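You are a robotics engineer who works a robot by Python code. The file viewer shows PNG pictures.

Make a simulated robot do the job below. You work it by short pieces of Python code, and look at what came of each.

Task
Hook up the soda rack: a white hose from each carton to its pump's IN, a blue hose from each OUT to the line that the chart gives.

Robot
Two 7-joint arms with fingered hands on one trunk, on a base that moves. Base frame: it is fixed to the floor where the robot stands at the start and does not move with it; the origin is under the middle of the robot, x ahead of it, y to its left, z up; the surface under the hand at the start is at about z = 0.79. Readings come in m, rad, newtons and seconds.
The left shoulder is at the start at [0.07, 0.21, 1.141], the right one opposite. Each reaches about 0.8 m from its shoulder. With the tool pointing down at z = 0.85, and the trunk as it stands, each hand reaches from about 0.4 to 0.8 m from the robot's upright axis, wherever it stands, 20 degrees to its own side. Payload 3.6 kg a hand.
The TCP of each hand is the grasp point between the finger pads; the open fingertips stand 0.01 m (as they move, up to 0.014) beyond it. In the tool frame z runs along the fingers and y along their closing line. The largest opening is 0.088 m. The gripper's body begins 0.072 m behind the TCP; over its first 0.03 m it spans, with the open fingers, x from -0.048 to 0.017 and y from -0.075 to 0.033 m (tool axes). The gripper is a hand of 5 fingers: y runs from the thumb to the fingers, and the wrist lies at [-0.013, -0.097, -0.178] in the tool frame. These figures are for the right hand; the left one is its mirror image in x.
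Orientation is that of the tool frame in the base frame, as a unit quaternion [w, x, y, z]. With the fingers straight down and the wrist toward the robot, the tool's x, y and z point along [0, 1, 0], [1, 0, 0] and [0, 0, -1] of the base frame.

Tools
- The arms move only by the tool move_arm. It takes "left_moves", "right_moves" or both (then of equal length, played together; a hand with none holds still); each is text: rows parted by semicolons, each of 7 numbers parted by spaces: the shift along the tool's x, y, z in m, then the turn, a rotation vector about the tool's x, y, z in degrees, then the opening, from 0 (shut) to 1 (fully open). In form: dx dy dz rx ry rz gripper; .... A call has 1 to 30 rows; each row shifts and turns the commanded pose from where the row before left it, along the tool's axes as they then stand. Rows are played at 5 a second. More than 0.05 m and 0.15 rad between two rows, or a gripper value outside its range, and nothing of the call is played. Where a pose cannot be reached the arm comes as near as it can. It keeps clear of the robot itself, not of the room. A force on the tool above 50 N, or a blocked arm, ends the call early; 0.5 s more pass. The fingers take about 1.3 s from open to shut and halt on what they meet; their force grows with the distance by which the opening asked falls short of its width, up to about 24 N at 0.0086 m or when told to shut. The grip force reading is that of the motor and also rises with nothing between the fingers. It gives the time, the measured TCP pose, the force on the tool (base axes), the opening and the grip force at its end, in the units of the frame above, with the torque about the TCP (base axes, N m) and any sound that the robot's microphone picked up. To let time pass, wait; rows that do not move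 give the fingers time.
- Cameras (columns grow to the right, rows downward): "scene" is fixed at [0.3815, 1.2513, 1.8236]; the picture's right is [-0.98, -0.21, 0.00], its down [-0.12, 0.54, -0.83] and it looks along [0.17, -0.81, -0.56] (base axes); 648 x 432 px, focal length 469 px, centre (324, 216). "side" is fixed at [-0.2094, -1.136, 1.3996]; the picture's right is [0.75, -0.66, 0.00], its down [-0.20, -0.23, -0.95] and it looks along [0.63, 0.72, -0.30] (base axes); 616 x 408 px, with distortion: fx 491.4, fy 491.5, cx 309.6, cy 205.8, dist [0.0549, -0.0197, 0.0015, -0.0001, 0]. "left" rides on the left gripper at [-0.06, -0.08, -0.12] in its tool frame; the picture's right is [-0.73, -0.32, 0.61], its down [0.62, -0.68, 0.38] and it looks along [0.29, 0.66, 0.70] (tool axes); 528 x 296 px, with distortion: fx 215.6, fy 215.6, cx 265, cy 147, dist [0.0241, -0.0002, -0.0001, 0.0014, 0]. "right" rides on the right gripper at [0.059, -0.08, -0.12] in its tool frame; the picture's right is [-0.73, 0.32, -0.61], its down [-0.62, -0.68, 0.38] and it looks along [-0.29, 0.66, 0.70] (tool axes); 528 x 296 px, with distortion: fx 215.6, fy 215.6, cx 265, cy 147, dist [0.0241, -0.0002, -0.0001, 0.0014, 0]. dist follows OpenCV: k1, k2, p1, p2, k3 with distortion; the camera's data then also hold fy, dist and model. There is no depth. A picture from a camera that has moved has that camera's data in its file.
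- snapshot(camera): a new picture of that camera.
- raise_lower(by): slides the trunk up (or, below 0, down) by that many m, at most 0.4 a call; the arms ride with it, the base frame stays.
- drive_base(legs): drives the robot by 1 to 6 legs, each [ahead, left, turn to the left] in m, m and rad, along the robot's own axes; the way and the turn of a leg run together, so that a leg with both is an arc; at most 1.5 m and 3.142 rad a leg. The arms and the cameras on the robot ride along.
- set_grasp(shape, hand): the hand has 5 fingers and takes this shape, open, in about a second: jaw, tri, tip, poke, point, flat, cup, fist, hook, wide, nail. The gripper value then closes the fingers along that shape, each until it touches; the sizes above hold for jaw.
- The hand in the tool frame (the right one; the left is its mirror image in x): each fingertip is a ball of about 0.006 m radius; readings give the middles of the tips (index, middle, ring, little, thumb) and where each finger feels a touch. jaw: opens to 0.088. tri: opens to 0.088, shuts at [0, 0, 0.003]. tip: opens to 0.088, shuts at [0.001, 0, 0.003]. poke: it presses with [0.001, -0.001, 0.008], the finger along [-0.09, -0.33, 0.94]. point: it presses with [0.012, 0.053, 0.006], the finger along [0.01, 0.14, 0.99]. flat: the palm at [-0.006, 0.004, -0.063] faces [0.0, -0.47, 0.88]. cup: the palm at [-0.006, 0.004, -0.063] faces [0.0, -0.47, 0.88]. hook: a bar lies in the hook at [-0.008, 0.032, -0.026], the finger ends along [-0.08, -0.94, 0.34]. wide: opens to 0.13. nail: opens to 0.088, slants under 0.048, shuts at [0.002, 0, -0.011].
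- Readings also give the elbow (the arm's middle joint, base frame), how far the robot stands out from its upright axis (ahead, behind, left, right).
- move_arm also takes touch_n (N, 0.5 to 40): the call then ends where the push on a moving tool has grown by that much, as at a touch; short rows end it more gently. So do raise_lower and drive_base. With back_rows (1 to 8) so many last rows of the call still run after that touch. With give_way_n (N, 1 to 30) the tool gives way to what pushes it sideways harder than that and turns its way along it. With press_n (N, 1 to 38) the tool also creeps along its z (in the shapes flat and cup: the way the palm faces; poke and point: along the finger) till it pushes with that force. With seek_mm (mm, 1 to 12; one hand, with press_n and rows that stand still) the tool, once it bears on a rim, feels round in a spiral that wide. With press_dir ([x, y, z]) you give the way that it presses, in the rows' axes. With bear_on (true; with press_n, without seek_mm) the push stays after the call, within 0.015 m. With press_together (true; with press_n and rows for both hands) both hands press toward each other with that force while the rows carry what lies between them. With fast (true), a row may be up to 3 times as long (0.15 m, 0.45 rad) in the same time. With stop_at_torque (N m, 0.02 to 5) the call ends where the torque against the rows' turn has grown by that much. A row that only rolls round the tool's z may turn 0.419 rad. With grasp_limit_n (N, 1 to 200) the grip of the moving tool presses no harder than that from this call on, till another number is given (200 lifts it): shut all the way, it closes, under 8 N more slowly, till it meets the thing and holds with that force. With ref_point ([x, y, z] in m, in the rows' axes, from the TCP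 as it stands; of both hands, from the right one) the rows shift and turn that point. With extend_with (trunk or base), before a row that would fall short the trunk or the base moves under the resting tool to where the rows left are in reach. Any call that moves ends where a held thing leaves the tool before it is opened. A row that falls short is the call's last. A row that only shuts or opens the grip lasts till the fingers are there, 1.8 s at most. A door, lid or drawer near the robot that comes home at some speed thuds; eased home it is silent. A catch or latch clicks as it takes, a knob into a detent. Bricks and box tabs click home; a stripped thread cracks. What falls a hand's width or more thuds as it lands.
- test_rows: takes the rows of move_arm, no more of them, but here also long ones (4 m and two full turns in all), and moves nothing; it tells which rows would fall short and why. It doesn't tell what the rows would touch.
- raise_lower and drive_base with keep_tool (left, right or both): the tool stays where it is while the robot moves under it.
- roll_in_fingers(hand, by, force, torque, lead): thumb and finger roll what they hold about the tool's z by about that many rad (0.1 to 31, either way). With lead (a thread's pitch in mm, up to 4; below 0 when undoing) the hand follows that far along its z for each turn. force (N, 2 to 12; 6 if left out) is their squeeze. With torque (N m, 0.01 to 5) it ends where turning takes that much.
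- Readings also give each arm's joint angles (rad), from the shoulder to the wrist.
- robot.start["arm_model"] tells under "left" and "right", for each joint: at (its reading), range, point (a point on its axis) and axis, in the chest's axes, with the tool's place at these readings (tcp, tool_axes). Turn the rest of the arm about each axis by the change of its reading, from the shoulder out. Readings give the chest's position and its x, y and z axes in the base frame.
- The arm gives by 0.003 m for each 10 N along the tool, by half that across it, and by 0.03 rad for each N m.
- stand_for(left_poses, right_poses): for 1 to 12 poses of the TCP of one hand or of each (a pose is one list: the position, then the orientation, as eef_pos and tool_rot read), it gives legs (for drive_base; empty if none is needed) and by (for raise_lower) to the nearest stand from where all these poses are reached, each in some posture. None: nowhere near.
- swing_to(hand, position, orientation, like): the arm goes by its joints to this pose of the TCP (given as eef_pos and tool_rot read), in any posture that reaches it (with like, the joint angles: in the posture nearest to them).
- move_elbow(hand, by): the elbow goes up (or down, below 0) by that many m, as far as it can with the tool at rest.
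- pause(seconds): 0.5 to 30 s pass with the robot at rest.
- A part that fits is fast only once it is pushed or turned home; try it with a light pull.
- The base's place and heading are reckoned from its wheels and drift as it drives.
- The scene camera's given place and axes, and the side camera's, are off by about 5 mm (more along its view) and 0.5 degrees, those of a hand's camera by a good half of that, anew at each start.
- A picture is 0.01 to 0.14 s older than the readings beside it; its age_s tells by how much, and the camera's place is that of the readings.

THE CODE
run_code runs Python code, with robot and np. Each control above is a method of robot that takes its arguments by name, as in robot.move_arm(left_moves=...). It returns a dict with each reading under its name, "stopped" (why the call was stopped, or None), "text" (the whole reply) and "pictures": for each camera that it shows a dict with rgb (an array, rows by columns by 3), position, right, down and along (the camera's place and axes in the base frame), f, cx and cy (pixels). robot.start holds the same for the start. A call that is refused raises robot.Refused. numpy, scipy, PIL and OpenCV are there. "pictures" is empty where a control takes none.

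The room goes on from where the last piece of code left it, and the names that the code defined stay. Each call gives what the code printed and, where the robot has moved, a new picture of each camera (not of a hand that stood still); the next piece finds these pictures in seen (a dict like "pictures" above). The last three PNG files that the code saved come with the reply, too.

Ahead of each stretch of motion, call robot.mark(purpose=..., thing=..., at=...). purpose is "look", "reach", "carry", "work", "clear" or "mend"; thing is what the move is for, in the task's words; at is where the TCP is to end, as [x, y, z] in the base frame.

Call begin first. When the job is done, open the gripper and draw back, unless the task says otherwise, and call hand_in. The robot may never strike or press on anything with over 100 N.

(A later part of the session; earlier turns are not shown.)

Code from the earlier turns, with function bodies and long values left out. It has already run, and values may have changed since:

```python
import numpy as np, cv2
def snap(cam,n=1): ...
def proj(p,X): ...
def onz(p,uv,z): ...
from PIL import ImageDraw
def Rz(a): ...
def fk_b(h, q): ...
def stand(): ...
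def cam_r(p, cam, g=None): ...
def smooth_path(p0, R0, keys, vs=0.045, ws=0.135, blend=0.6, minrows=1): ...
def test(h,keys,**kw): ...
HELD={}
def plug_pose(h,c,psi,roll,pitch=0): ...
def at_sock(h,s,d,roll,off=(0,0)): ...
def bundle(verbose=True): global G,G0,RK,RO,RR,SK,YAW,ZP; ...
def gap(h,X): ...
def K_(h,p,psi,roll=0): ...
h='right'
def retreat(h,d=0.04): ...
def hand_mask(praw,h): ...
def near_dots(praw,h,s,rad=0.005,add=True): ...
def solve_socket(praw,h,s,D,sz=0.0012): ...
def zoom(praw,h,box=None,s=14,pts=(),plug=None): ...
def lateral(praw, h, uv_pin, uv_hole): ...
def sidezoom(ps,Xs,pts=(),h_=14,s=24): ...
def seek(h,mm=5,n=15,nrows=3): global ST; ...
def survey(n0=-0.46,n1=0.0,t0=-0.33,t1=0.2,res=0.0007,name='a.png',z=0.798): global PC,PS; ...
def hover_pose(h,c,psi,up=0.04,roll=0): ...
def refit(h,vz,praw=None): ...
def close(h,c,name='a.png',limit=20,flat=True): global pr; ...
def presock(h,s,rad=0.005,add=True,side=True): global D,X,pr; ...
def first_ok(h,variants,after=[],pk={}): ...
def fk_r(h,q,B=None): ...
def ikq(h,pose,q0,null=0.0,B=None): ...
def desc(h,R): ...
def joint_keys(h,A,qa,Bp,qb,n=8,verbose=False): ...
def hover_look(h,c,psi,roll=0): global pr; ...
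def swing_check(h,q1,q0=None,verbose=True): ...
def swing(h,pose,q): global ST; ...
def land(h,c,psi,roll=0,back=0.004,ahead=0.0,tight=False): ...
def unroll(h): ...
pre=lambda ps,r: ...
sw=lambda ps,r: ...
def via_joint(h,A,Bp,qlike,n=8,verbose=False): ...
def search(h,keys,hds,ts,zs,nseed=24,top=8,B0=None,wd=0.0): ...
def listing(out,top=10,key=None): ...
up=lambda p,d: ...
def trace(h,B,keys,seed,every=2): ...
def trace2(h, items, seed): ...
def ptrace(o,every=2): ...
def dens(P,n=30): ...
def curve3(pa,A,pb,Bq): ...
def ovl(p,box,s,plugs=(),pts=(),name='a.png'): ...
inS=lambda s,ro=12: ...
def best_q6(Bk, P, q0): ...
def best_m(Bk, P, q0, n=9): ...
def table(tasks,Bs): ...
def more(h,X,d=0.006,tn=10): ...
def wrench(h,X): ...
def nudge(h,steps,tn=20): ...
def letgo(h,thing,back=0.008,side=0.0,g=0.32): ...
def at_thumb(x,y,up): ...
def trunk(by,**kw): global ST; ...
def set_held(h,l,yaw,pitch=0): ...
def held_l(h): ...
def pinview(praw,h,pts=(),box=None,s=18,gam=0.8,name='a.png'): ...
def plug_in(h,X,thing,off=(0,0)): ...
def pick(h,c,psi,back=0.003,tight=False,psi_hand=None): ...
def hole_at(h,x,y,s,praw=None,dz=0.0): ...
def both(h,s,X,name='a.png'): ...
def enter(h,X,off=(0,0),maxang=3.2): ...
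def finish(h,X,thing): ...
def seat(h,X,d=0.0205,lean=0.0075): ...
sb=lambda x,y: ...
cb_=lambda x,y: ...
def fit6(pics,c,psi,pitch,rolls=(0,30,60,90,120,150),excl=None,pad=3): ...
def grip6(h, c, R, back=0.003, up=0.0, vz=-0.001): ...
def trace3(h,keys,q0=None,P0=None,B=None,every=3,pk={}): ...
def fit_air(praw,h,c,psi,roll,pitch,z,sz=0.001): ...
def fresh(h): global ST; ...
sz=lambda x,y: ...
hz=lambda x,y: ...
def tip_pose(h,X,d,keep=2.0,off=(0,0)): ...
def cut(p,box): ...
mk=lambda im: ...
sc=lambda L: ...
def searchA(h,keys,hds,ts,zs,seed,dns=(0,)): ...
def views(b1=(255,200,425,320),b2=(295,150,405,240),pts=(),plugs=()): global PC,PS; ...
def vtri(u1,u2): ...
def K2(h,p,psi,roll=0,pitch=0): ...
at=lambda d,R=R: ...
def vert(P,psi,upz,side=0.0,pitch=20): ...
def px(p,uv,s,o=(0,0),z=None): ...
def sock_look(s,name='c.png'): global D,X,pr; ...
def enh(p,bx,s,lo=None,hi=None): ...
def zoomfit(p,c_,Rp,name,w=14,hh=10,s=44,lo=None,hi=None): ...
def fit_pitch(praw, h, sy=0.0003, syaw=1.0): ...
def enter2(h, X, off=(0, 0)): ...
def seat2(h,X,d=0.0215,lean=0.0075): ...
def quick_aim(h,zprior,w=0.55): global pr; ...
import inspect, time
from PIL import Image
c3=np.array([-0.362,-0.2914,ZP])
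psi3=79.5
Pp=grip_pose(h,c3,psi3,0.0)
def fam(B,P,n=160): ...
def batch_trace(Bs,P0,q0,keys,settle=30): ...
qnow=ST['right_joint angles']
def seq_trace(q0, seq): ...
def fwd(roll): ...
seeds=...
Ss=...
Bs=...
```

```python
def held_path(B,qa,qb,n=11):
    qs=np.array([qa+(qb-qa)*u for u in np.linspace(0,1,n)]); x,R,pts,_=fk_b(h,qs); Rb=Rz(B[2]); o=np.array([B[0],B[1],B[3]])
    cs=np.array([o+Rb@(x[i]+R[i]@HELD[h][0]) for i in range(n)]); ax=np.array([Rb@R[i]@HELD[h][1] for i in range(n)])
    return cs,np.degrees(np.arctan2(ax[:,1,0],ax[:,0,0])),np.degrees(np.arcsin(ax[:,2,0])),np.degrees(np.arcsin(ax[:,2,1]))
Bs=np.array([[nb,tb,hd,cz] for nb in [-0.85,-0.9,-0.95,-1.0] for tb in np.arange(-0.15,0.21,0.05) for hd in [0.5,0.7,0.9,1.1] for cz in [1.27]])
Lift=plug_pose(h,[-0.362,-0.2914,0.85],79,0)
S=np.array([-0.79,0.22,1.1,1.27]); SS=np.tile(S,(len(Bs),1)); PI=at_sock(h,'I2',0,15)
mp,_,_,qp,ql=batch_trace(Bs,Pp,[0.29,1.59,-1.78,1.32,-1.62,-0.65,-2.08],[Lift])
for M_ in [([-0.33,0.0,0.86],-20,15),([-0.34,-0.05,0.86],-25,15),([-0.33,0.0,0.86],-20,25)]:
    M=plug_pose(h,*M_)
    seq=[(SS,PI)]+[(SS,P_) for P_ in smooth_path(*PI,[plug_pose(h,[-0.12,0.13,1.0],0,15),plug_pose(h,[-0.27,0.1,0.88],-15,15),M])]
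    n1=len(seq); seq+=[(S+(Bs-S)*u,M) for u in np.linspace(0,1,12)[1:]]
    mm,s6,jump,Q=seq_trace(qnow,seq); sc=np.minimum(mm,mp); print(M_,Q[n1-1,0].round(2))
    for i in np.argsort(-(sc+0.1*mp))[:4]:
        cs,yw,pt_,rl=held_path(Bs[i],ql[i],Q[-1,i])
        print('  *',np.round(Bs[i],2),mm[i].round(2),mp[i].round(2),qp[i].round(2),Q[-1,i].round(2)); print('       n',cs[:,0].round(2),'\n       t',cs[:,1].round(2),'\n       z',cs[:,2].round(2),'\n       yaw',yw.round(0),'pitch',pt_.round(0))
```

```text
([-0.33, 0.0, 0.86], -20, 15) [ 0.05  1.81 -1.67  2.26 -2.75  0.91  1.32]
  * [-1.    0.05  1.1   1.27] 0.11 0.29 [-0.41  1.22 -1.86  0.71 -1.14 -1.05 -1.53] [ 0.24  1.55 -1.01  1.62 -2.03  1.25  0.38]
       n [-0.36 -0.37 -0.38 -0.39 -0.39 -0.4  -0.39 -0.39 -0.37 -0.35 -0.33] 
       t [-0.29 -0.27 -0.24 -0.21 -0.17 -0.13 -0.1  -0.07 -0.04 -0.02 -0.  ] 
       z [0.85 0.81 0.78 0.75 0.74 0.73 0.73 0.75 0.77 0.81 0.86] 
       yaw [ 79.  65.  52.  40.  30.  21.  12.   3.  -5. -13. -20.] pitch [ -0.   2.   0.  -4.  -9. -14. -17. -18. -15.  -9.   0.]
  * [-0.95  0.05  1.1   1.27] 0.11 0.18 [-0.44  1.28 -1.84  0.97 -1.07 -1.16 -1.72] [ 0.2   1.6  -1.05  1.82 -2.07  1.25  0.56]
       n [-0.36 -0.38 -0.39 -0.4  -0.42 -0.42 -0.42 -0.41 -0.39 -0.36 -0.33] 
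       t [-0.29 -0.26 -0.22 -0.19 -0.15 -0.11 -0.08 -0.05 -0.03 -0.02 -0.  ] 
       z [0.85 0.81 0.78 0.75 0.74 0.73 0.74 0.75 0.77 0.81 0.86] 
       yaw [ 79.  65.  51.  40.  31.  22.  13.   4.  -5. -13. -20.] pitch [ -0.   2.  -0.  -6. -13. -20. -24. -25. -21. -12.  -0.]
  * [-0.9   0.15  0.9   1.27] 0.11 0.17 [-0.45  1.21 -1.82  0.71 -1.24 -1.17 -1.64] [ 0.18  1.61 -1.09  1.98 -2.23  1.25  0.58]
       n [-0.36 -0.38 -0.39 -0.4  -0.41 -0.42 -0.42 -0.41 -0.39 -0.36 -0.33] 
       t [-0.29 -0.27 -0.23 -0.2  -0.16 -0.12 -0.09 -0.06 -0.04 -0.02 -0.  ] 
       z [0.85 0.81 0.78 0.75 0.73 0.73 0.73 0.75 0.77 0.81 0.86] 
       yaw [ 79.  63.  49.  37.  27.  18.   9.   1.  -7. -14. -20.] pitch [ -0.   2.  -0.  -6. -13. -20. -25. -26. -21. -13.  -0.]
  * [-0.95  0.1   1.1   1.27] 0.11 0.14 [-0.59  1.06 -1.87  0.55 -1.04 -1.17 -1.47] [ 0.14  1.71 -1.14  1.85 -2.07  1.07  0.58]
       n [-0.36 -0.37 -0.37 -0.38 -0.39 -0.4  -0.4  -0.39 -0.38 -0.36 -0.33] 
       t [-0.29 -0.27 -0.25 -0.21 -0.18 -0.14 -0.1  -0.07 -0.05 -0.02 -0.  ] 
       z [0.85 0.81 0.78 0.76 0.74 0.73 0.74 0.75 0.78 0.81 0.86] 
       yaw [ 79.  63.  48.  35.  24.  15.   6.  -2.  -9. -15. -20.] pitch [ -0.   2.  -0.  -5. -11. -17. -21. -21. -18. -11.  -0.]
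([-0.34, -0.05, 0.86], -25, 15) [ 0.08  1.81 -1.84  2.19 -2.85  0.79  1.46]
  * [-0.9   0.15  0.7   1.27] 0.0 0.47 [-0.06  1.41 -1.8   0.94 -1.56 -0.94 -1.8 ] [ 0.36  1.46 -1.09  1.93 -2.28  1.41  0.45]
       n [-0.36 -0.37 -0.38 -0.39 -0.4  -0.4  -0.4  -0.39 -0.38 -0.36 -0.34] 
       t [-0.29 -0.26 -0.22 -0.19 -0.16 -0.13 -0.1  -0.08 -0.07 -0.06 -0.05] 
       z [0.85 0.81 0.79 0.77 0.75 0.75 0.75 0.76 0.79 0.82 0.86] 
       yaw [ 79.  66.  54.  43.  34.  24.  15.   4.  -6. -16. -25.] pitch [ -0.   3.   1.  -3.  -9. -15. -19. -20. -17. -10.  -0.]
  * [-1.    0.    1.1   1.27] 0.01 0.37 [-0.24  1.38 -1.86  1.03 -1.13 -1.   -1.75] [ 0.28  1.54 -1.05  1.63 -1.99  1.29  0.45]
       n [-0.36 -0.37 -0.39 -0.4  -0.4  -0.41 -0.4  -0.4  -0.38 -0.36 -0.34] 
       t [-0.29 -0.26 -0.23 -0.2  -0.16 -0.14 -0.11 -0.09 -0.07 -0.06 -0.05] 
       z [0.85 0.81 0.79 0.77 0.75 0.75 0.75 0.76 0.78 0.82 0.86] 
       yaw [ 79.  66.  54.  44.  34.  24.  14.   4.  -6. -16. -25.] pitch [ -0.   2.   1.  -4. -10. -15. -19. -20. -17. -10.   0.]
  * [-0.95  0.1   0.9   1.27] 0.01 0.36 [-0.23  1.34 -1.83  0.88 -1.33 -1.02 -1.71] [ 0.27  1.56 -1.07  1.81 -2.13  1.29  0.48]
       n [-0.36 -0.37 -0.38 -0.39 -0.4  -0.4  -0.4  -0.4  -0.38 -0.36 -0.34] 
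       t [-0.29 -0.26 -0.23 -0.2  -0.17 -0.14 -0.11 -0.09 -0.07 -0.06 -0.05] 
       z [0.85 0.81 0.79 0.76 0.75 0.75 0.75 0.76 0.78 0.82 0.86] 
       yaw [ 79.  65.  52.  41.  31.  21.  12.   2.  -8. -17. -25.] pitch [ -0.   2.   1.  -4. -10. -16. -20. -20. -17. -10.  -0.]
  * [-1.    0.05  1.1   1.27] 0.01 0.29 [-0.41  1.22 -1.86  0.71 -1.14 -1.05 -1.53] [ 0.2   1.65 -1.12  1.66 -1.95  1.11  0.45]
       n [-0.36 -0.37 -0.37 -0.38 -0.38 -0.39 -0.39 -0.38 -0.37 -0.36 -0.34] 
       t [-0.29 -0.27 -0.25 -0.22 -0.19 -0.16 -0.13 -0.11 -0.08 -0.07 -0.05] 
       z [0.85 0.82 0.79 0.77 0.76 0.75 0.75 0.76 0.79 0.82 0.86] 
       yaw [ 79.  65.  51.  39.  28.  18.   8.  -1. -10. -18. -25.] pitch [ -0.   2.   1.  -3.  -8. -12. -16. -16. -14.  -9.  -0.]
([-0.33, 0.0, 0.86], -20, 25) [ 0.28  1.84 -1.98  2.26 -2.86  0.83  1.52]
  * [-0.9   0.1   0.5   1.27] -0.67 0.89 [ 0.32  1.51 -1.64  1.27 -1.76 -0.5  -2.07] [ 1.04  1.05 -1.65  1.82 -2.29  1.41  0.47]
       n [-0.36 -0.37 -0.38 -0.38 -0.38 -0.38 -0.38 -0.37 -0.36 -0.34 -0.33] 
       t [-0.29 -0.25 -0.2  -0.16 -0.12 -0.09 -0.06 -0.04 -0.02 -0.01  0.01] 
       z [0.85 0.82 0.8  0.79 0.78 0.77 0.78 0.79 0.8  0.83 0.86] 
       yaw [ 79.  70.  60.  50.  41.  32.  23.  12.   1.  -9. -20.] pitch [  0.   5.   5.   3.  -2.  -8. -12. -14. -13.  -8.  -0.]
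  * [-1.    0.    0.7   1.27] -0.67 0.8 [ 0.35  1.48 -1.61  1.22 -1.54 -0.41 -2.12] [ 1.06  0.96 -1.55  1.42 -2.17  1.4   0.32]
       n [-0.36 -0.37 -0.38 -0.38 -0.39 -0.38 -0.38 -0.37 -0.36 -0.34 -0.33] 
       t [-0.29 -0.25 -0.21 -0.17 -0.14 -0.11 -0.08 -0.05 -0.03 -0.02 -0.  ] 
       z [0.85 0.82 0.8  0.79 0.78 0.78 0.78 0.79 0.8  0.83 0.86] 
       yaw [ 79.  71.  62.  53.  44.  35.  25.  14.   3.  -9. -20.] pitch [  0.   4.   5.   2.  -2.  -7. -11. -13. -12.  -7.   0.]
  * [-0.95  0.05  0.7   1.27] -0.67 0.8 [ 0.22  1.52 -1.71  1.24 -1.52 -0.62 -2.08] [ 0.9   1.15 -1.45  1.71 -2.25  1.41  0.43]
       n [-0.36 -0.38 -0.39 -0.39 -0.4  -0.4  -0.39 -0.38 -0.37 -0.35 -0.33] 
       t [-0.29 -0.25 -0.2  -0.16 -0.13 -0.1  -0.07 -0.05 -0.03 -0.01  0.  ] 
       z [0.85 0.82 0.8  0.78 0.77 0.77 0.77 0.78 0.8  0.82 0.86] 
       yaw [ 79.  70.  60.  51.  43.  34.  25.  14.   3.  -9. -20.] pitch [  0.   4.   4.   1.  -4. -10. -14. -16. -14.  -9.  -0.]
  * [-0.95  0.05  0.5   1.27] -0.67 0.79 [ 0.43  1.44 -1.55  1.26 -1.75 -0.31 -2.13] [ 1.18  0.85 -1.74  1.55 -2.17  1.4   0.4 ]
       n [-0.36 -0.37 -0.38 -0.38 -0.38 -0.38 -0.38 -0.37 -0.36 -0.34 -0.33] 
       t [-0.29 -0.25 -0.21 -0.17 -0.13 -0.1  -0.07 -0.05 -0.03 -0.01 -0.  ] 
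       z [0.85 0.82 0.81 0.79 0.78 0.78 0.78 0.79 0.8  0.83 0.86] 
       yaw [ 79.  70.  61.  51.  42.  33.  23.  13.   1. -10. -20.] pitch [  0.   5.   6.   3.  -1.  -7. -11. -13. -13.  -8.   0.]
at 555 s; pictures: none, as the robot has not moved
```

```python
def k3(roll=10): return [plug_pose(h,[-0.364,-0.288,0.83],82,0),plug_pose(h,[-0.37,-0.2,0.845],140,0),plug_pose(h,[-0.36,-0.08,0.85],200,0),plug_pose(h,[-0.32,0.04,0.86],255,0),plug_pose(h,[-0.24,0.11,0.95],310,5),plug_pose(h,[-0.13,0.13,1.0],350,roll),at_sock(h,'I2',0,roll)]
Bs=np.array([[nb,tb,hd,cz] for nb in [-0.75,-0.79,-0.83,-0.87] for tb in np.arange(-0.1,0.31,0.05) for hd in [0.4,0.6,0.8,1.0,1.183] for cz in [1.15,1.2,1.27]])
for sd in [[-0.04,1.6,-1.85,1.4,1.79,1.08,0.73],[-0.74,0.1,1.18,1.63,-1.74,1.02,2.65],[2.08,2.1,2.02,0.8,1.83,1.19,1.46]]:
  for roll in [10,20]:
    mm,s6,jump,qs,qe=batch_trace(Bs,Pp,sd,k3(roll)); print(roll,sd)
    for i in np.argsort(-np.minimum(mm,s6*1.5))[:4]: print('  ',np.round(Bs[i],2),mm[i].round(2),s6[i].round(2),jump[i].round(2),qs[i].round(2),qe[i].round(2))
```

```text
10 [-0.04, 1.6, -1.85, 1.4, 1.79, 1.08, 0.73]
   [-0.79  0.25  0.6   1.15] 0.0 1.16 0.22 [-0.19  1.65 -1.99  1.13  1.6   1.3   1.34] [-0.96  2.45  0.3   1.16 -1.4   1.16 -0.55]
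   [-0.83  0.15  0.8   1.15] 0.0 1.18 0.25 [-0.15  1.71 -2.09  1.45  1.78  1.33  1.19] [-1.05  2.44  0.24  0.92 -1.25  1.2  -0.61]
   [-0.75  0.2   0.6   1.15] 0.0 1.09 0.21 [-0.02  1.77 -2.08  1.48  1.58  1.26  1.09] [-0.91  2.49  0.35  1.35 -1.44  1.22 -0.36]
   [-0.75  0.1   0.8   1.15] -0.09 0.88 0.18 [-0.04  1.73 -2.25  1.78  1.8   1.41  0.88] [-0.86  2.47  0.24  1.35 -1.36  1.26 -0.27]
20 [-0.04, 1.6, -1.85, 1.4, 1.79, 1.08, 0.73]
   [-0.83  0.15  0.8   1.15] 0.0 1.11 0.26 [-0.15  1.71 -2.09  1.45  1.78  1.33  1.19] [-0.98  2.35  0.26  0.98 -1.21  1.11 -0.61]
   [-0.75  0.2   0.6   1.15] 0.0 1.09 0.21 [-0.02  1.77 -2.08  1.48  1.58  1.26  1.09] [-0.85  2.4   0.35  1.39 -1.4   1.12 -0.37]
   [-0.79  0.25  0.6   1.15] 0.0 1.07 0.23 [-0.19  1.65 -1.99  1.13  1.6   1.3   1.34] [-0.91  2.36  0.31  1.19 -1.33  1.07 -0.58]
   [-0.79  0.2   0.6   1.15] -0.08 1.12 0.25 [-0.01  1.8  -1.98  1.42  1.52  1.14  1.17] [-0.99  2.44  0.41  1.14 -1.32  1.12 -0.53]
10 [-0.74, 0.1, 1.18, 1.63, -1.74, 1.02, 2.65]
   [-0.79  0.    1.    1.2 ] 0.0 1.06 0.35 [-0.77 -0.22  1.49  1.85 -1.79  1.06  2.84] [-1.11  2.45  0.22  1.   -1.22  1.22 -0.34]
   [-0.79 -0.05  1.18  1.2 ] 0.0 1.05 0.32 [-0.73 -0.38  1.62  1.9  -1.8   1.05  2.85] [-1.03  2.34  0.05  1.01 -1.16  1.21 -0.34]
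   [-0.75  0.    1.    1.2 ] 0.0 1.03 0.34 [-0.84 -0.33  1.47  1.89 -1.7   1.03  2.76] [-0.98  2.43  0.19  1.26 -1.31  1.22 -0.17]
   [-0.75  0.1   0.4   1.27] -0.13 0.97 0.31 [-0.63  0.22  0.94  1.63 -1.85  0.97  2.72] [ 1.54  0.12 -2.27  0.53 -1.58  1.33 -0.49]
20 [-0.74, 0.1, 1.18, 1.63, -1.74, 1.02, 2.65]
   [-0.79  0.    1.    1.2 ] 0.0 1.06 0.36 [-0.77 -0.22  1.49  1.85 -1.79  1.06  2.84] [-1.01  2.34  0.23  1.12 -1.26  1.11 -0.29]
   [-0.79 -0.05  1.18  1.2 ] 0.0 1.05 0.27 [-0.73 -0.38  1.62  1.9  -1.8   1.05  2.85] [-0.9   2.23  0.06  1.13 -1.23  1.1  -0.27]
   [-0.75  0.    1.    1.2 ] 0.0 1.03 0.38 [-0.84 -0.33  1.47  1.89 -1.7   1.03  2.76] [-0.88  2.32  0.19  1.36 -1.35  1.11 -0.12]
   [-0.75  0.05  0.8   1.2 ] -0.09 1.03 0.33 [-0.84 -0.12  1.36  1.85 -1.72  1.06  2.77] [-1.02  2.45  0.39  1.29 -1.37  1.13 -0.17]
10 [2.08, 2.1, 2.02, 0.8, 1.83, 1.19, 1.46]
   [-0.79  0.2   0.6   1.15] 0.0 0.69 0.23 [2.34 1.37 1.74 1.42 1.71 1.32 1.18] [ 1.95 -0.04  2.32  1.08  0.25  0.83 -1.21]
   [-0.83  0.1   0.8   1.15] 0.0 0.86 0.28 [2.38 1.35 1.64 1.68 1.89 1.36 1.07] [ 1.82  0.16  2.21  0.75  0.3   1.05 -1.1 ]
   [-0.83  0.2   0.6   1.15] 0.0 0.78 0.3 [2.32 1.35 1.83 1.34 1.68 1.23 1.27] [ 1.8   0.09  2.24  0.7   0.32  1.02 -1.2 ]
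   [-0.79  0.05  0.8   1.15] -0.03 0.91 0.23 [2.49 1.31 1.58 1.93 1.92 1.39 0.85] [ 1.88 -0.01  2.26  0.93  0.26  1.03 -1.02]
20 [2.08, 2.1, 2.02, 0.8, 1.83, 1.19, 1.46]
   [-0.79  0.2   0.6   1.15] 0.0 0.59 0.23 [2.34 1.37 1.74 1.42 1.71 1.32 1.18] [ 2.01  0.02  2.35  1.13  0.41  0.78 -1.34]
   [-0.83  0.1   0.8   1.15] 0.0 0.75 0.27 [2.38 1.35 1.64 1.68 1.89 1.36 1.07] [ 1.9   0.18  2.25  0.86  0.43  0.96 -1.2 ]
   [-0.83  0.2   0.6   1.15] -0.03 0.69 0.29 [2.32 1.35 1.83 1.34 1.68 1.23 1.27] [ 1.86  0.13  2.27  0.78  0.47  0.95 -1.31]
   [-0.79  0.05  0.8   1.15] -0.04 0.77 0.23 [2.49 1.31 1.58 1.93 1.92 1.39 0.85] [ 1.95  0.01  2.29  1.04  0.41  0.91 -1.12]
at 555 s; pictures: none, as the robot has not moved
```

```python
Bs=np.array([[nb,tb,hd,cz] for nb in [-0.8,-0.85,-0.9,-0.95] for tb in np.arange(-0.05,0.26,0.05) for hd in [0.5,0.65,0.8,0.95,1.1] for cz in [1.2,1.25]])
K=k3(10)
for Sxy in [(-0.77,0.22,1.1),(-0.77,0.25,0.95)]:
  Ss=np.c_[np.tile(Sxy,(len(Bs),1)),Bs[:,3]]
  seq=[(Bs,Pp)]+[(Bs,P_) for P_ in smooth_path(*Pp,K[:4])]; n1=len(seq)
  seq+=[(Bs+(Ss-Bs)*u,K[3]) for u in np.linspace(0,1,8)[1:]]; n2=len(seq)
  seq+=[(Ss,P_) for P_ in smooth_path(*K[3],K[4:])]
  mm,s6,jump,Q=seq_trace([0.29,1.59,-1.78,1.32,1.52,0.65,1.06],seq); print(Sxy)
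  for i in np.argsort(-np.minimum(mm,s6))[:6]: print('  *',np.round(Bs[i],2),mm[i].round(2),s6[i].round(2),jump[i].round(2),Q[0,i].round(2),Q[n1-1,i].round(2),Q[-1,i].round(2))
```

```text
(-0.77, 0.22, 1.1)
  * [-0.8   0.    0.95  1.2 ] 0.01 0.78 0.33 [-0.09  1.64 -2.07  1.87  2.02  1.37  0.78] [-1.15  2.25  0.2   1.6  -0.46  1.17  1.17] [-0.11  2.11 -0.77  1.57 -1.58  0.97 -0.3 ]
  * [-0.8   0.05  0.5   1.25] -0.17 0.53 0.24 [ 0.24  1.66 -1.73  1.75  1.86  0.7   0.49] [ 1.47  0.51 -2.27  1.14 -0.77  1.41  1.25] [-0.19  2.   -0.72  1.53 -1.68  0.95 -0.22]
  * [-0.8   0.05  0.8   1.2 ] -0.17 0.82 0.54 [ 0.02  1.73 -2.04  1.79  1.88  1.19  0.79] [-1.15  2.38  0.21  1.58 -0.44  1.18  1.1 ] [-0.11  2.11 -0.77  1.57 -1.58  0.97 -0.3 ]
  * [-0.8   0.    0.65  1.25] -0.19 0.54 0.27 [ 0.16  1.65 -1.81  1.86  2.01  0.91  0.44] [ 1.41  0.64 -2.14  1.19 -0.83  1.41  1.36] [-0.19  2.   -0.72  1.53 -1.68  0.95 -0.22]
  * [-0.8   0.1   0.5   1.25] -0.23 0.69 0.22 [ 0.19  1.65 -1.76  1.59  1.67  0.75  0.74] [ 1.48  0.65 -2.27  1.26 -0.85  1.41  1.24] [-0.19  2.   -0.72  1.53 -1.68  0.95 -0.22]
  * [-0.8  -0.05  0.8   1.25] -0.24 0.51 0.3 [ 0.09  1.62 -1.87  1.94  2.13  1.1   0.44] [ 1.34  0.77 -2.    1.21 -0.89  1.41  1.44] [-0.19  2.   -0.72  1.53 -1.68  0.95 -0.22]
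(-0.77, 0.25, 0.95)
  * [-0.8   0.    0.95  1.2 ] 0.01 0.78 0.33 [-0.09  1.64 -2.07  1.87  2.02  1.37  0.78] [-1.15  2.25  0.2   1.6  -0.46  1.17  1.17] [-0.35  2.11 -0.45  1.53 -1.6   1.01 -0.33]
  * [-0.8   0.05  0.8   1.2 ] -0.17 0.82 0.54 [ 0.02  1.73 -2.04  1.79  1.88  1.19  0.79] [-1.15  2.38  0.21  1.58 -0.44  1.18  1.1 ] [-0.35  2.11 -0.45  1.53 -1.6   1.01 -0.33]
  * [-0.8   0.05  0.95  1.2 ] -0.27 0.88 0.33 [-0.31  1.56 -1.99  1.7   2.01  1.41  0.94] [-1.04  2.08  0.13  1.68 -0.62  1.19  1.2 ] [-0.35  2.11 -0.45  1.53 -1.6   1.01 -0.33]
  * [-0.8  -0.05  0.95  1.2 ] -0.35 0.67 0.25 [ 0.04  1.7  -2.07  2.03  2.08  1.3   0.61] [-1.15  2.41  0.22  1.49 -0.29  1.19  1.14] [-0.35  2.11 -0.45  1.53 -1.6   1.01 -0.33]
  * [-0.8  -0.05  1.1   1.25] -0.4 0.72 0.3 [-0.46  1.43 -1.72  1.79  2.19  1.41  0.78] [ 0.67  1.25 -1.17  1.47 -1.15  1.41  1.55] [-0.52  2.03 -0.35  1.49 -1.68  0.97 -0.25]
  * [-0.8   0.    1.1   1.25] -0.41 0.81 0.32 [-0.66  1.36 -1.61  1.62  2.14  1.41  0.91] [ 0.3   1.35 -0.84  1.57 -1.18  1.41  1.5 ] [-0.52  2.03 -0.35  1.49 -1.67  0.96 -0.25]
at 555 s; pictures: none, as the robot has not moved
```

```python
for B in [(-0.9,0.1,0.65,1.2),(-0.9,0.05,0.9,1.2)]:
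    q0,m=ikq(h,Pp,[0.29,1.59,-1.78,1.32,1.52,0.65,1.06],null=0.15,B=np.array(B)); print(B,m,q0.round(2))
    trace3(h,K[:4],q0=q0,P0=Pp,B=B,every=2)
```

```text
(-0.9, 0.1, 0.65, 1.2) 0.7150974362623143 [ 0.22  1.76 -1.77  1.47  1.53  0.7   1.08]
   0.7 [-0.36 -0.28  0.83] [ 0.2   1.85 -1.72  1.51  1.33  0.71  1.16]
   0.63 [-0.36 -0.26  0.84] [ 0.16  1.84 -1.63  1.45  1.04  0.78  1.23]
   0.57 [-0.37 -0.24  0.84] [ 0.12  1.82 -1.52  1.39  0.76  0.85  1.3 ]
   0.49 [-0.37 -0.21  0.85] [ 0.1   1.79 -1.38  1.34  0.47  0.92  1.36]
   0.42 [-0.37 -0.19  0.85] [ 0.08  1.75 -1.22  1.29  0.16  1.    1.43]
   0.32 [-0.36 -0.16  0.85] [ 0.09  1.67 -1.02  1.26 -0.18  1.09  1.53]
   0.17 [-0.36 -0.13  0.85] [ 0.16  1.56 -0.85  1.23 -0.53  1.25  1.62]
   -0.09 [-0.36 -0.1   0.85] [ 0.36  1.42 -0.83  1.21 -0.83  1.41  1.65]
   -0.61 [-0.35 -0.06  0.85] [ 0.75  1.31 -1.15  1.16 -0.96  1.41  1.59]
   -0.79 [-0.34 -0.03  0.86] [ 1.21  1.17 -1.7   1.09 -0.91  1.41  1.43]
   -0.7 [-0.33  0.    0.86] [ 1.53  0.95 -2.25  1.01 -0.72  1.41  1.2 ]
   -0.76 [-0.32  0.04  0.86] [ 1.61  0.72 -2.51  0.93 -0.61  1.41  0.98]
   -0.79 [-0.32  0.04  0.86] [ 1.62  0.67 -2.55  0.91 -0.59  1.41  0.93]
  min margin -0.79 min |q6| 0.7 25 rows
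(-0.9, 0.05, 0.9, 1.2) 0.3484691855010873 [ 0.01  1.71 -1.99  1.54  1.87  1.07  1.06]
   0.33 [-0.36 -0.28  0.83] [-0.    1.8  -1.97  1.59  1.71  1.08  1.05]
   0.31 [-0.36 -0.26  0.84] [ 0.01  1.82 -1.92  1.54  1.48  1.1   1.03]
   0.32 [-0.37 -0.24  0.84] [ 0.02  1.83 -1.86  1.48  1.24  1.1   1.01]
   0.33 [-0.37 -0.21  0.85] [ 0.04  1.84 -1.77  1.44  0.98  1.09  1.02]
   0.34 [-0.37 -0.19  0.85] [ 0.05  1.85 -1.63  1.41  0.7   1.07  1.06]
   0.35 [-0.36 -0.16  0.85] [ 0.04  1.84 -1.46  1.39  0.41  1.07  1.12]
   0.32 [-0.36 -0.13  0.85] [ 0.03  1.8  -1.26  1.37  0.1   1.09  1.22]
   0.25 [-0.36 -0.1   0.85] [ 0.02  1.74 -1.04  1.36 -0.23  1.17  1.32]
   0.09 [-0.35 -0.06  0.85] [ 0.04  1.61 -0.8   1.32 -0.59  1.32  1.44]
   -0.57 [-0.34 -0.03  0.86] [ 0.32  1.43 -0.79  1.26 -0.94  1.41  1.5 ]
   -1.05 [-0.33  0.    0.86] [ 0.9   1.32 -1.31  1.19 -1.04  1.41  1.4 ]
   -0.97 [-0.32  0.04  0.86] [ 1.43  1.15 -2.01  1.12 -0.93  1.41  1.2 ]
   -0.76 [-0.32  0.04  0.86] [ 1.58  1.06 -2.3   1.1  -0.81  1.41  1.11]
  min margin -1.08 min |q6| 1.07 25 rows
at 555 s; pictures: none, as the robot has not moved
```

```python
K=[plug_pose(h,[-0.364,-0.288,0.83],82,0),plug_pose(h,[-0.38,-0.21,0.845],125,0),plug_pose(h,[-0.39,-0.12,0.85],165,0),plug_pose(h,[-0.39,-0.04,0.85],205,0),plug_pose(h,[-0.35,0.04,0.86],255,0),plug_pose(h,[-0.25,0.11,0.95],310,5),plug_pose(h,[-0.13,0.13,1.0],350,10),at_sock(h,'I2',0,10)]
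Bs=np.array([[nb,tb,hd,cz] for nb in [-0.8,-0.85,-0.9] for tb in np.arange(-0.05,0.26,0.05) for hd in [0.5,0.65,0.8,0.95] for cz in [1.2]])
for j in [1,2,3]:
 for Sxy in [(-0.77,0.15,1.1),(-0.77,0.22,1.1),(-0.78,0.15,1.25),(-0.77,0.22,0.95)]:
  Ss=np.c_[np.tile(Sxy,(len(Bs),1)),Bs[:,3]]
  seq=[(Bs,Pp)]+[(Bs,P_) for P_ in smooth_path(*Pp,K[:j+1])]; n1=len(seq)
  seq+=[(Bs+(Ss-Bs)*u,K[j]) for u in np.linspace(0,1,8)[1:]]; n2=len(seq)
  seq+=[(Ss,P_) for P_ in smooth_path(*K[j],K[j+1:])]
  mm,s6,jump,Q=seq_trace([0.29,1.59,-1.78,1.32,1.52,0.65,1.06],seq); print(j,Sxy)
  for i in np.argsort(-np.minimum(mm,s6))[:2]: print('  *',np.round(Bs[i],2),mm[i].round(2),s6[i].round(2),jump[i].round(2),Q[0,i].round(2),Q[n2-1,i].round(2),Q[-1,i].round(2))
```

```text
1 (-0.77, 0.15, 1.1)
  * [-0.9  -0.05  0.5   1.2 ] -1.1 0.06 0.54 [ 0.29  1.67 -1.32  1.9   2.61  0.41 -0.24] [ 1.45  2.57 -2.46  1.29  2.86 -1.11 -1.66] [-0.33  2.1  -0.47  1.54  1.58 -1.09 -3.  ]
  * [-0.8   0.25  0.95  1.2 ] -1.28 0.79 0.2 [-0.99  0.78 -1.79  0.07  2.16  1.37  1.83] [-1.15  1.32 -1.38  1.27  1.52  1.41  0.7 ] [-0.38  2.14 -0.47  1.53 -1.51  1.05 -0.23]
1 (-0.77, 0.22, 1.1)
  * [-0.8   0.25  0.95  1.2 ] -1.23 0.76 0.2 [-0.99  0.78 -1.79  0.07  2.16  1.37  1.83] [-1.15  1.05 -1.15  0.78  1.41  1.41  0.96] [-0.11  2.11 -0.77  1.57 -1.57  0.97 -0.3 ]
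  * [-0.85  0.25  0.8   1.2 ] -1.23 0.76 0.18 [-0.71  1.14 -1.81  0.38  1.93  1.33  1.74] [-1.15  1.05 -1.17  0.77  1.42  1.41  0.96] [-0.11  2.11 -0.77  1.57 -1.57  0.97 -0.3 ]
1 (-0.78, 0.15, 1.25)
  * [-0.8   0.25  0.95  1.2 ] -1.2 0.77 0.2 [-0.99  0.78 -1.79  0.07  2.16  1.37  1.83] [-1.15  1.09 -1.27  1.08  1.53  1.41  0.81] [-0.1   2.12 -0.88  1.52 -1.48  0.96 -0.29]
  * [-0.8   0.25  0.8   1.2 ] -1.2 0.77 0.19 [-0.8   1.2  -1.69  0.65  1.9   1.41  1.54] [-1.15  1.09 -1.28  1.08  1.53  1.41  0.81] [-0.1   2.12 -0.88  1.52 -1.48  0.96 -0.29]
1 (-0.77, 0.22, 0.95)
  * [-0.9  -0.05  0.5   1.2 ] -1.28 0.06 0.54 [ 0.29  1.67 -1.32  1.9   2.61  0.41 -0.24] [ 1.64  2.57 -2.3   1.01  2.68 -1.32 -1.54] [-0.45  2.14 -0.35  1.53  1.57 -1.03 -3.  ]
  * [-0.8   0.25  0.95  1.2 ] -1.3 0.86 0.2 [-0.99  0.78 -1.79  0.07  2.16  1.37  1.83] [-1.15  1.32 -1.32  1.    1.45  1.41  0.85] [-0.46  2.14 -0.34  1.52 -1.57  1.04 -0.29]
2 (-0.77, 0.15, 1.1)
  * [-0.9  0.2  0.5  1.2] 0.06 0.72 0.28 [ 0.26  1.61 -1.68  1.04  1.02  0.72  1.54] [ 0.26  1.76 -2.48  1.59  0.91  1.36  0.31] [-0.38  2.14 -0.47  1.53 -1.51  1.05 -0.23]
  * [-0.85  0.    0.5   1.2 ] 0.04 0.27 0.66 [ 0.37  1.77 -1.59  1.93  2.15  0.49  0.19] [ 0.19  1.75 -2.44  1.59  0.93  1.37  0.3 ] [-0.38  2.14 -0.47  1.53 -1.51  1.05 -0.23]
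2 (-0.77, 0.22, 1.1)
  * [-0.9   0.2   0.95  1.2 ] -1.15 0.78 0.19 [-0.76  1.13 -1.82  0.49  2.03  1.32  1.74] [-0.68  1.49 -1.92  1.27  1.15  1.41  0.26] [-0.12  2.11 -0.77  1.57 -1.57  0.97 -0.3 ]
  * [-0.85  0.2   0.95  1.2 ] -1.16 0.78 0.19 [-0.83  1.19 -1.71  0.75  2.01  1.41  1.55] [-0.64  1.49 -1.96  1.27  1.15  1.41  0.26] [-0.11  2.11 -0.77  1.57 -1.57  0.97 -0.3 ]
2 (-0.78, 0.15, 1.25)
  * [-0.9   0.2   0.95  1.2 ] -1.15 0.78 0.19 [-0.76  1.13 -1.82  0.49  2.03  1.32  1.74] [-0.72  1.47 -1.9   1.43  1.22  1.41  0.21] [-0.1   2.12 -0.88  1.52 -1.48  0.96 -0.29]
  * [-0.85  0.2   0.95  1.2 ] -1.16 0.78 0.19 [-0.83  1.19 -1.71  0.75  2.01  1.41  1.55] [-0.69  1.47 -1.93  1.43  1.23  1.41  0.21] [-0.1   2.12 -0.88  1.52 -1.48  0.96 -0.29]
2 (-0.77, 0.22, 0.95)
  * [-0.9  0.2  0.5  1.2] 0.03 0.72 0.24 [ 0.26  1.61 -1.68  1.04  1.02  0.72  1.54] [ 0.22  1.76 -2.36  1.41  0.77  1.38  0.43] [-0.46  2.14 -0.34  1.52 -1.57  1.04 -0.29]
  * [-0.85  0.2   0.5   1.2 ] 0.02 0.8 0.21 [ 0.21  1.68 -1.77  1.21  1.24  0.8   1.33] [ 0.17  1.75 -2.32  1.41  0.78  1.39  0.42] [-0.46  2.14 -0.34  1.52 -1.57  1.04 -0.29]
3 (-0.77, 0.15, 1.1)
  * [-0.8   0.15  0.65  1.2 ] 0.21 0.82 0.19 [ 0.01  1.7  -1.97  1.48  1.66  1.1   1.02] [ 0.06  1.97 -1.78  1.88  0.19  0.88  0.5 ] [-0.38  2.14 -0.47  1.53 -1.51  1.05 -0.23]
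  * [-0.8   0.1   0.65  1.2 ] 0.21 0.76 0.38 [ 0.11  1.78 -1.93  1.69  1.71  0.99  0.84] [ 0.05  1.97 -1.77  1.88  0.19  0.88  0.5 ] [-0.38  2.14 -0.47  1.53 -1.51  1.05 -0.23]
3 (-0.77, 0.22, 1.1)
  * [-0.8   0.05  0.65  1.2 ] 0.19 0.63 0.44 [ 0.17  1.82 -1.89  1.86  1.82  0.91  0.65] [ 0.04  1.89 -1.96  1.69  0.29  1.03  0.29] [-0.11  2.11 -0.77  1.57 -1.58  0.97 -0.3 ]
  * [-0.8   0.1   0.65  1.2 ] 0.19 0.76 0.42 [ 0.11  1.78 -1.93  1.69  1.71  0.99  0.84] [ 0.04  1.89 -1.96  1.69  0.3   1.03  0.29] [-0.11  2.11 -0.77  1.57 -1.58  0.97 -0.3 ]
3 (-0.78, 0.15, 1.25)
  * [-0.8   0.05  0.65  1.2 ] 0.19 0.63 0.46 [ 0.17  1.82 -1.89  1.86  1.82  0.91  0.65] [ 0.11  1.9  -2.07  1.77  0.42  1.01  0.26] [-0.09  2.12 -0.88  1.52 -1.49  0.97 -0.29]
  * [-0.8   0.1   0.65  1.2 ] 0.19 0.76 0.44 [ 0.11  1.78 -1.93  1.69  1.71  0.99  0.84] [ 0.1   1.9  -2.07  1.77  0.42  1.01  0.26] [-0.09  2.12 -0.88  1.52 -1.49  0.97 -0.29]
3 (-0.77, 0.22, 0.95)
  * [-0.8   0.15  0.65  1.2 ] 0.22 0.9 0.19 [ 0.01  1.7  -1.97  1.48  1.66  1.1   1.02] [-0.02  1.95 -1.65  1.76  0.05  0.96  0.55] [-0.46  2.14 -0.34  1.52 -1.57  1.04 -0.29]
  * [-0.85  0.1   0.8   1.2 ] 0.22 0.91 0.19 [-0.03  1.68 -2.    1.51  1.8   1.14  1.05] [-0.02  1.95 -1.64  1.76  0.06  0.96  0.55] [-0.46  2.14 -0.34  1.52 -1.57  1.04 -0.29]
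at 555 s; pictures: none, as the robot has not moved
```

```python
print(robot.start.get('stands out'), robot.start.get('robot x, y, heading'))
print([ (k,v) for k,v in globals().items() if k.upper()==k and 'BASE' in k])
PC=cam_r(snap('scene',4),'scene'); PS=cam_r(snap('side',4),'side')
B=stand(); print(B)
im=Image.fromarray(PC['rgb']).resize((1296,864),Image.BICUBIC); d=ImageDraw.Draw(im)
for z,col in [(0.0,(255,0,0)),(0.25,(0,255,0))]:
    for r in [0.27]:
        pts=[np.r_[B[:2],z]+Rz(B[2])@[a*r,b*r,0] for a,b in [(1,1),(1,-1),(-1,-1),(-1,1),(1,1)]]
        d.line([tuple(u) for u in proj(PC,pts)*2+0.5],fill=col)
    d.line([tuple(u) for u in proj(PC,[[-0.452,t_,z] for t_ in (-0.3,0.9)])*2+0.5],fill=col)
im.save('a.png')
```

```text
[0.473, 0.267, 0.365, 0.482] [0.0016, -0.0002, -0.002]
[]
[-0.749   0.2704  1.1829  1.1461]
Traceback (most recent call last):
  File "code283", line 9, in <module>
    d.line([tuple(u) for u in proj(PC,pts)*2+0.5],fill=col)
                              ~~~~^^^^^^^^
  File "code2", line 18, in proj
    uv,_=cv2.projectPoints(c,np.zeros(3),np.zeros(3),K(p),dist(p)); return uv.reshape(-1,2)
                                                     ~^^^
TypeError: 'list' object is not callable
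at 555 s; pictures: none, as the robot has not moved
```

```python
import linecache,re
defs={}
for i_ in range(1,290):
    L_=linecache.getlines(f'code{i_}')
    for j_,l_ in enumerate(L_):
        m_=re.match(r'def (\w+)\(',l_) or re.match(r'(\w+)=lambda',l_) or re.match(r'class (\w+)',l_)
        if m_: defs[m_.group(1)]=(i_,j_)
bad=[k for k in defs if not callable(globals().get(k))]
print(bad)
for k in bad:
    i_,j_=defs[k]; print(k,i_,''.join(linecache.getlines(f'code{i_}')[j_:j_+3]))
```

```text
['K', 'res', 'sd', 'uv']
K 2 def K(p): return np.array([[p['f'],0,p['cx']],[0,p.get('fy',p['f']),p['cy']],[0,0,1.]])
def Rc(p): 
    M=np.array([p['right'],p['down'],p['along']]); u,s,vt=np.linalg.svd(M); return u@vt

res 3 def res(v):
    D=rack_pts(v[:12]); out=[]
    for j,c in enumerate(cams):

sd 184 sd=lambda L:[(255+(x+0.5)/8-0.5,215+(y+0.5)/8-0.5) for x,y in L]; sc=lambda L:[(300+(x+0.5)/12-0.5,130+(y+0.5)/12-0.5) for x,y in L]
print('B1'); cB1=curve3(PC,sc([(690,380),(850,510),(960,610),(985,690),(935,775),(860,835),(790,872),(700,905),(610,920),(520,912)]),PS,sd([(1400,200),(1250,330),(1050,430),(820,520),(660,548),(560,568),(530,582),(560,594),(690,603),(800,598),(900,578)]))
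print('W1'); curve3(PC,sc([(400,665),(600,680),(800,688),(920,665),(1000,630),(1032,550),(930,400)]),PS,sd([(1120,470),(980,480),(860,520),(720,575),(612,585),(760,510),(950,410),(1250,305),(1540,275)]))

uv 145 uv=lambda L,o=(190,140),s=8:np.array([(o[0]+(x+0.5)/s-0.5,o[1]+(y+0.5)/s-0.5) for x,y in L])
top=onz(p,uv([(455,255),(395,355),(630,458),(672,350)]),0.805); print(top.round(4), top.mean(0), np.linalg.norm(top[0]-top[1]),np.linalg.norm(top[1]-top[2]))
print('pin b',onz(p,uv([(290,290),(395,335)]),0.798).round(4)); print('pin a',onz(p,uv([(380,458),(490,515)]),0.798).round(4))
at 555 s; pictures: none, as the robot has not moved
```

```python
KEYS3=K
def K(p): return np.array([[p['f'],0,p['cx']],[0,p.get('fy',p['f']),p['cy']],[0,0,1.]])
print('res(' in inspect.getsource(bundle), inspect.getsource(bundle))
im=Image.fromarray(PC['rgb']).resize((1296,864),Image.BICUBIC); d=ImageDraw.Draw(im)
for z,col in [(0.0,(255,0,0)),(0.25,(0,255,0))]:
    r=0.27
    pts=[np.r_[B[:2],z]+Rz(B[2])@[a*r,b*r,0] for a,b in [(1,1),(1,-1),(-1,-1),(-1,1),(1,1)]]
    d.line([tuple(u) for u in proj(PC,pts)*2+0.5],fill=col)
    d.line([tuple(u) for u in proj(PC,[[-0.452,t_,z] for t_ in (-0.3,0.9)])*2+0.5],fill=col)
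im.save('a.png')
```

```text
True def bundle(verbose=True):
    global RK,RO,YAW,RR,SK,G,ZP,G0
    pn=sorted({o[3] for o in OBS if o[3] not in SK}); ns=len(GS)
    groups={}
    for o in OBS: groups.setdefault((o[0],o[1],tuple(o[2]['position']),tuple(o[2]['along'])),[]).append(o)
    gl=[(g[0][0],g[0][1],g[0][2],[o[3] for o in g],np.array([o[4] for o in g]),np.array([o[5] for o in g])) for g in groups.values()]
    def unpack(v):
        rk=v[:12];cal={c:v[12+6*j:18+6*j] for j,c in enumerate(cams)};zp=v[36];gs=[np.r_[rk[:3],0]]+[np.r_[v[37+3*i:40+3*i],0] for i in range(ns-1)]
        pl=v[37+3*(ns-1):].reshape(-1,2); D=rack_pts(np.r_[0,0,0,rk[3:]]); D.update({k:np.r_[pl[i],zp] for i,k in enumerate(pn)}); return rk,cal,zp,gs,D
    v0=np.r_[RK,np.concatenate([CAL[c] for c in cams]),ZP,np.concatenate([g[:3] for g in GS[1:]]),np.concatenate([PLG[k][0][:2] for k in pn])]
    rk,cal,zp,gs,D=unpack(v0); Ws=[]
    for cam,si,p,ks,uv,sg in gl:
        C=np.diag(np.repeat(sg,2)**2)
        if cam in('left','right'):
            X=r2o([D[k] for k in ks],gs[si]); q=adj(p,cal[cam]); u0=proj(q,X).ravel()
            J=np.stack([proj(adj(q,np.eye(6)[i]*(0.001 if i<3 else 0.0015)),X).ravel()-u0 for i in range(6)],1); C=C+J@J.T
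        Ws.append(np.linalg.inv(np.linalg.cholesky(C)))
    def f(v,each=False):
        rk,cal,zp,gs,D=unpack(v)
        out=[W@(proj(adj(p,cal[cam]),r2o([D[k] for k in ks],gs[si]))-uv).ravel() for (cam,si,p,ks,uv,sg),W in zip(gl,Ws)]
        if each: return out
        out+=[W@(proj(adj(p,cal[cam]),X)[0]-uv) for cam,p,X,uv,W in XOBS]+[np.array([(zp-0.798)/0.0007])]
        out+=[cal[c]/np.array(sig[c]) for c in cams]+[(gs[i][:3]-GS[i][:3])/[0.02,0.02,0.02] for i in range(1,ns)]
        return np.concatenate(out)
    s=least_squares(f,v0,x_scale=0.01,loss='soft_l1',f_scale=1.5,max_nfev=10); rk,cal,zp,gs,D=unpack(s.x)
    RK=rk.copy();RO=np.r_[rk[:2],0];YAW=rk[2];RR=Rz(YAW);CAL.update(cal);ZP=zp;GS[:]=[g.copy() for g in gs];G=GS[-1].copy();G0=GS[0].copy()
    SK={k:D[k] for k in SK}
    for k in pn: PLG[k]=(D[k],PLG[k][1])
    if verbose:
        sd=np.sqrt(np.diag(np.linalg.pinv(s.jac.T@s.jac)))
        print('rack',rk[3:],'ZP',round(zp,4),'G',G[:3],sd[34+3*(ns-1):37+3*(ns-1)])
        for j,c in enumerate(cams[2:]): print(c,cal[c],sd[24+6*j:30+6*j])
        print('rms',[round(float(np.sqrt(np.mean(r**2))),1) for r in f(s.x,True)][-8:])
at 555 s; pictures: a.png
```

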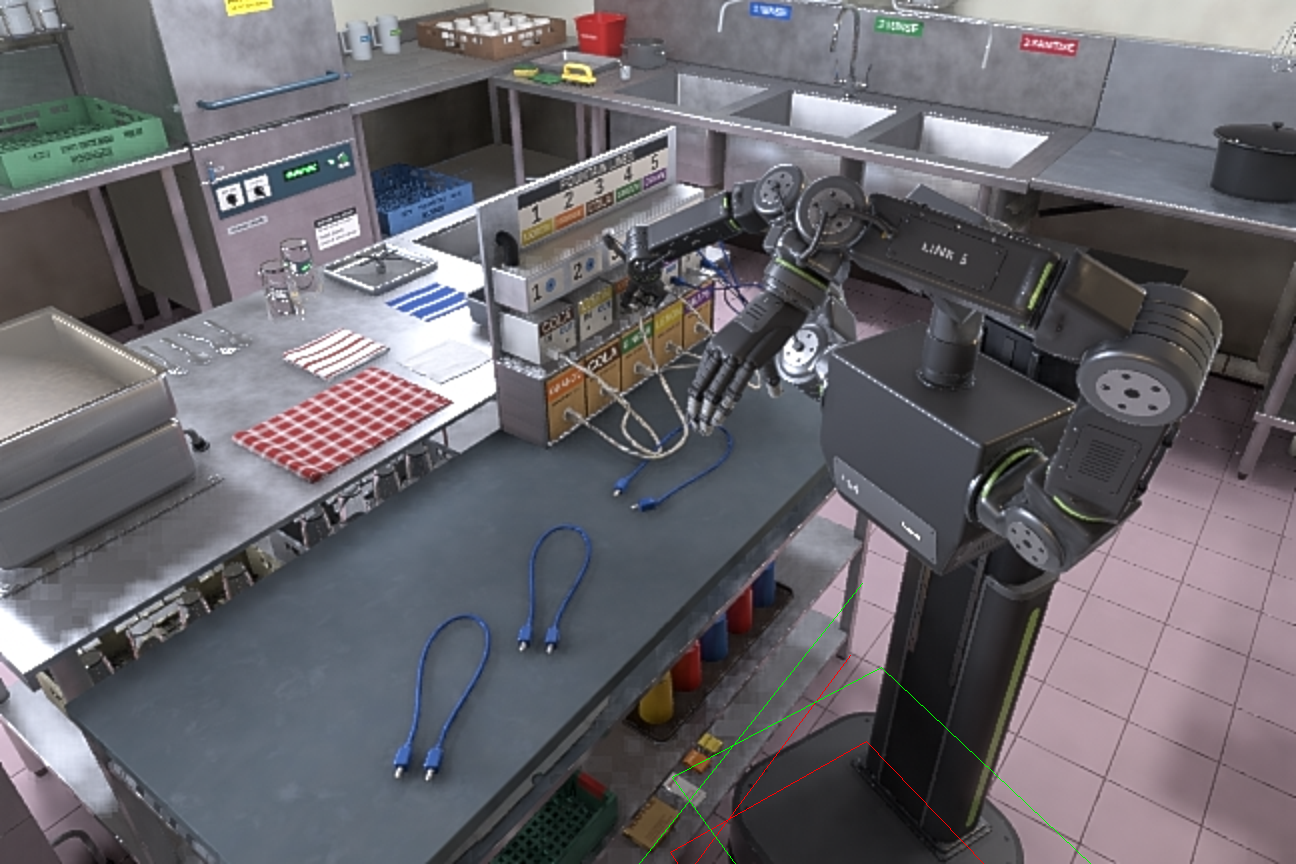

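```python
for z in [0.1,0.15,0.2]:
    P_=onz(PC,np.array([(868,713),(835,720),(790,745),(750,772),(733,800),(733,840),(1018,850),(1000,812)])/2,z)
    L_=(P_-np.r_[B[:2],z])@Rz(B[2]); print(z,L_[:,:2].round(3).tolist(),np.linalg.norm(L_[:,:2],axis=1).round(3),P_[:,0].round(3))
Bs=np.array([[nb,tb,hd,cz] for nb in [-0.78,-0.8,-0.82] for tb in np.arange(0.1,0.27,0.04) for hd in [0.55,0.65,0.75,0.85] for cz in [1.15,1.18,1.21]])
for roll in [10,20]:
    kk=KEYS3[:-2]+[plug_pose(h,[-0.13,0.13,1.0],350,roll),at_sock(h,'I2',0,roll)]
    mm,s6,jump,qs,qe=batch_trace(Bs,Pp,[0.01,1.7,-1.97,1.48,1.66,1.1,1.02],kk); print(roll)
    for i in np.argsort(-np.minimum(mm,s6*1.5))[:5]: print('  ',np.round(Bs[i],2),mm[i].round(2),s6[i].round(2),jump[i].round(2),qs[i].round(2),qe[i].round(2))
```

```text
0.1 [[-0.262, -0.272], [-0.185, -0.296], [-0.056, -0.296], [0.061, -0.285], [0.131, -0.249], [0.184, -0.175], [-0.285, 0.135], [-0.32, 0.058]] [0.378 0.349 0.301 0.292 0.281 0.254 0.315 0.326] [-0.596 -0.545 -0.496 -0.462 -0.469 -0.517 -0.981 -0.924]
0.15 [[-0.228, -0.245], [-0.153, -0.268], [-0.028, -0.267], [0.085, -0.257], [0.153, -0.222], [0.205, -0.151], [-0.251, 0.15], [-0.285, 0.076]] [0.334 0.309 0.269 0.271 0.27  0.254 0.292 0.295] [-0.609 -0.559 -0.512 -0.479 -0.485 -0.532 -0.983 -0.927]
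0.2 [[-0.194, -0.217], [-0.122, -0.24], [-0.0, -0.239], [0.109, -0.23], [0.176, -0.195], [0.225, -0.126], [-0.216, 0.166], [-0.25, 0.094]] [0.291 0.269 0.239 0.254 0.263 0.258 0.273 0.267] [-0.621 -0.573 -0.528 -0.495 -0.502 -0.547 -0.985 -0.93 ]
10
   [-0.78  0.14  0.75  1.21] 0.04 0.82 0.31 [-0.26  1.57 -1.95  1.46  1.84  1.33  1.02] [-1.08  2.46  0.3   1.19 -1.4   1.15 -0.32]
   [-0.8   0.22  0.65  1.18] 0.03 1.08 0.29 [-0.22  1.6  -1.96  1.18  1.68  1.28  1.27] [-1.05  2.45  0.31  1.1  -1.39  1.13 -0.51]
   [-0.78  0.14  0.75  1.18] 0.03 0.85 0.21 [-0.15  1.66 -2.06  1.54  1.8   1.34  1.02] [-1.    2.46  0.28  1.21 -1.38  1.19 -0.36]
   [-0.78  0.22  0.65  1.15] 0.03 1.06 0.21 [-0.13  1.68 -2.1   1.29  1.66  1.34  1.23] [-0.91  2.43  0.26  1.25 -1.41  1.17 -0.47]
   [-0.78  0.26  0.55  1.15] 0.03 1.17 0.22 [-0.07  1.68 -2.01  1.13  1.5   1.25  1.34] [-0.97  2.47  0.35  1.18 -1.42  1.17 -0.53]
20
   [-0.78  0.14  0.75  1.21] 0.04 0.82 0.35 [-0.26  1.57 -1.95  1.46  1.84  1.33  1.02] [-1.01  2.36  0.31  1.26 -1.39  1.03 -0.32]
   [-0.78  0.14  0.75  1.18] 0.04 0.85 0.21 [-0.15  1.66 -2.06  1.54  1.8   1.34  1.02] [-0.93  2.36  0.29  1.27 -1.36  1.08 -0.36]
   [-0.8   0.22  0.65  1.18] 0.04 1.04 0.28 [-0.22  1.6  -1.96  1.18  1.68  1.28  1.27] [-0.99  2.36  0.32  1.15 -1.33  1.04 -0.54]
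   [-0.78  0.26  0.55  1.15] 0.03 1.07 0.23 [-0.07  1.68 -2.01  1.13  1.5   1.25  1.34] [-0.92  2.39  0.35  1.21 -1.35  1.07 -0.57]
   [-0.8   0.14  0.75  1.18] 0.03 0.91 0.23 [-0.12  1.68 -2.05  1.52  1.77  1.28  1.05] [-1.    2.38  0.32  1.14 -1.31  1.08 -0.44]
at 555 s; pictures: none, as the robot has not moved
```

```python
P=np.array([-0.81,0.12,0.68,1.2])
k1=[retreat(h),K_(h,[-0.13,0.04,1.04],345,10)]
q1=trace3(h,k1,every=0); print(q1.round(2),test(h,k1))
Hv=hover_pose(h,c3,psi3,0.06)
qh,m=ikq(h,Hv,[0.01,1.7,-1.97,1.48,1.66,1.1,1.02],null=0.15,B=P); print(qh.round(2),m)
cs,yw,pt_,rl=held_path(P,q1,qh,13); print('n',cs[:,0].round(2),'\nt',cs[:,1].round(2),'\nz',cs[:,2].round(2),'\nyaw',yw.round(0),'pitch',pt_.round(0))
# the hand's way during the drive
B0=stand(); B0[3]=1.2
for u in np.linspace(0,1,6):
    Bu=B0+(P-B0)*u; cs,_,_,_=held_path(Bu,q1,q1,1); print(cs.round(3))
```

```text
min margin -0.71 min |q6| 0.95 5 rows
[ 0.62  2.57 -1.42  2.06 -1.58  1.1  -0.37] right hand would fall short: row 4, 5 (row 4: joint 2, 6 at its end (1 is at the shoulder); short by 0.018 m and 0.035 rad; another posture of the arm reaches the last pose; with extend_with the robot looks for a place from which the rows are in reach)
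[ 0.08  1.93 -2.03  1.78  1.62  1.08  0.92] 0.32939443771346877
n [-0.36 -0.39 -0.41 -0.44 -0.45 -0.45 -0.45 -0.44 -0.43 -0.41 -0.4  -0.39 -0.39] 
t [-0.35 -0.32 -0.29 -0.26 -0.23 -0.2  -0.18 -0.17 -0.17 -0.18 -0.21 -0.24 -0.29] 
z [1.05 1.01 0.98 0.96 0.95 0.94 0.93 0.92 0.91 0.9  0.89 0.87 0.86] 
yaw [ -39.  -55.  -73.  -94. -117. -141. -164.  175.  156.  137.  118.   99.   79.] pitch [ -6. -15. -24. -30. -33. -32. -27. -19. -12.  -5.  -1.   1.  -0.]
[[-0.129  0.077  1.046]]
[[-0.164 -0.015  1.046]]
[[-0.205 -0.103  1.046]]
[[-0.251 -0.189  1.046]]
[[-0.303 -0.271  1.046]]
[[-0.36  -0.349  1.046]]
at 555 s; pictures: scene, side
```

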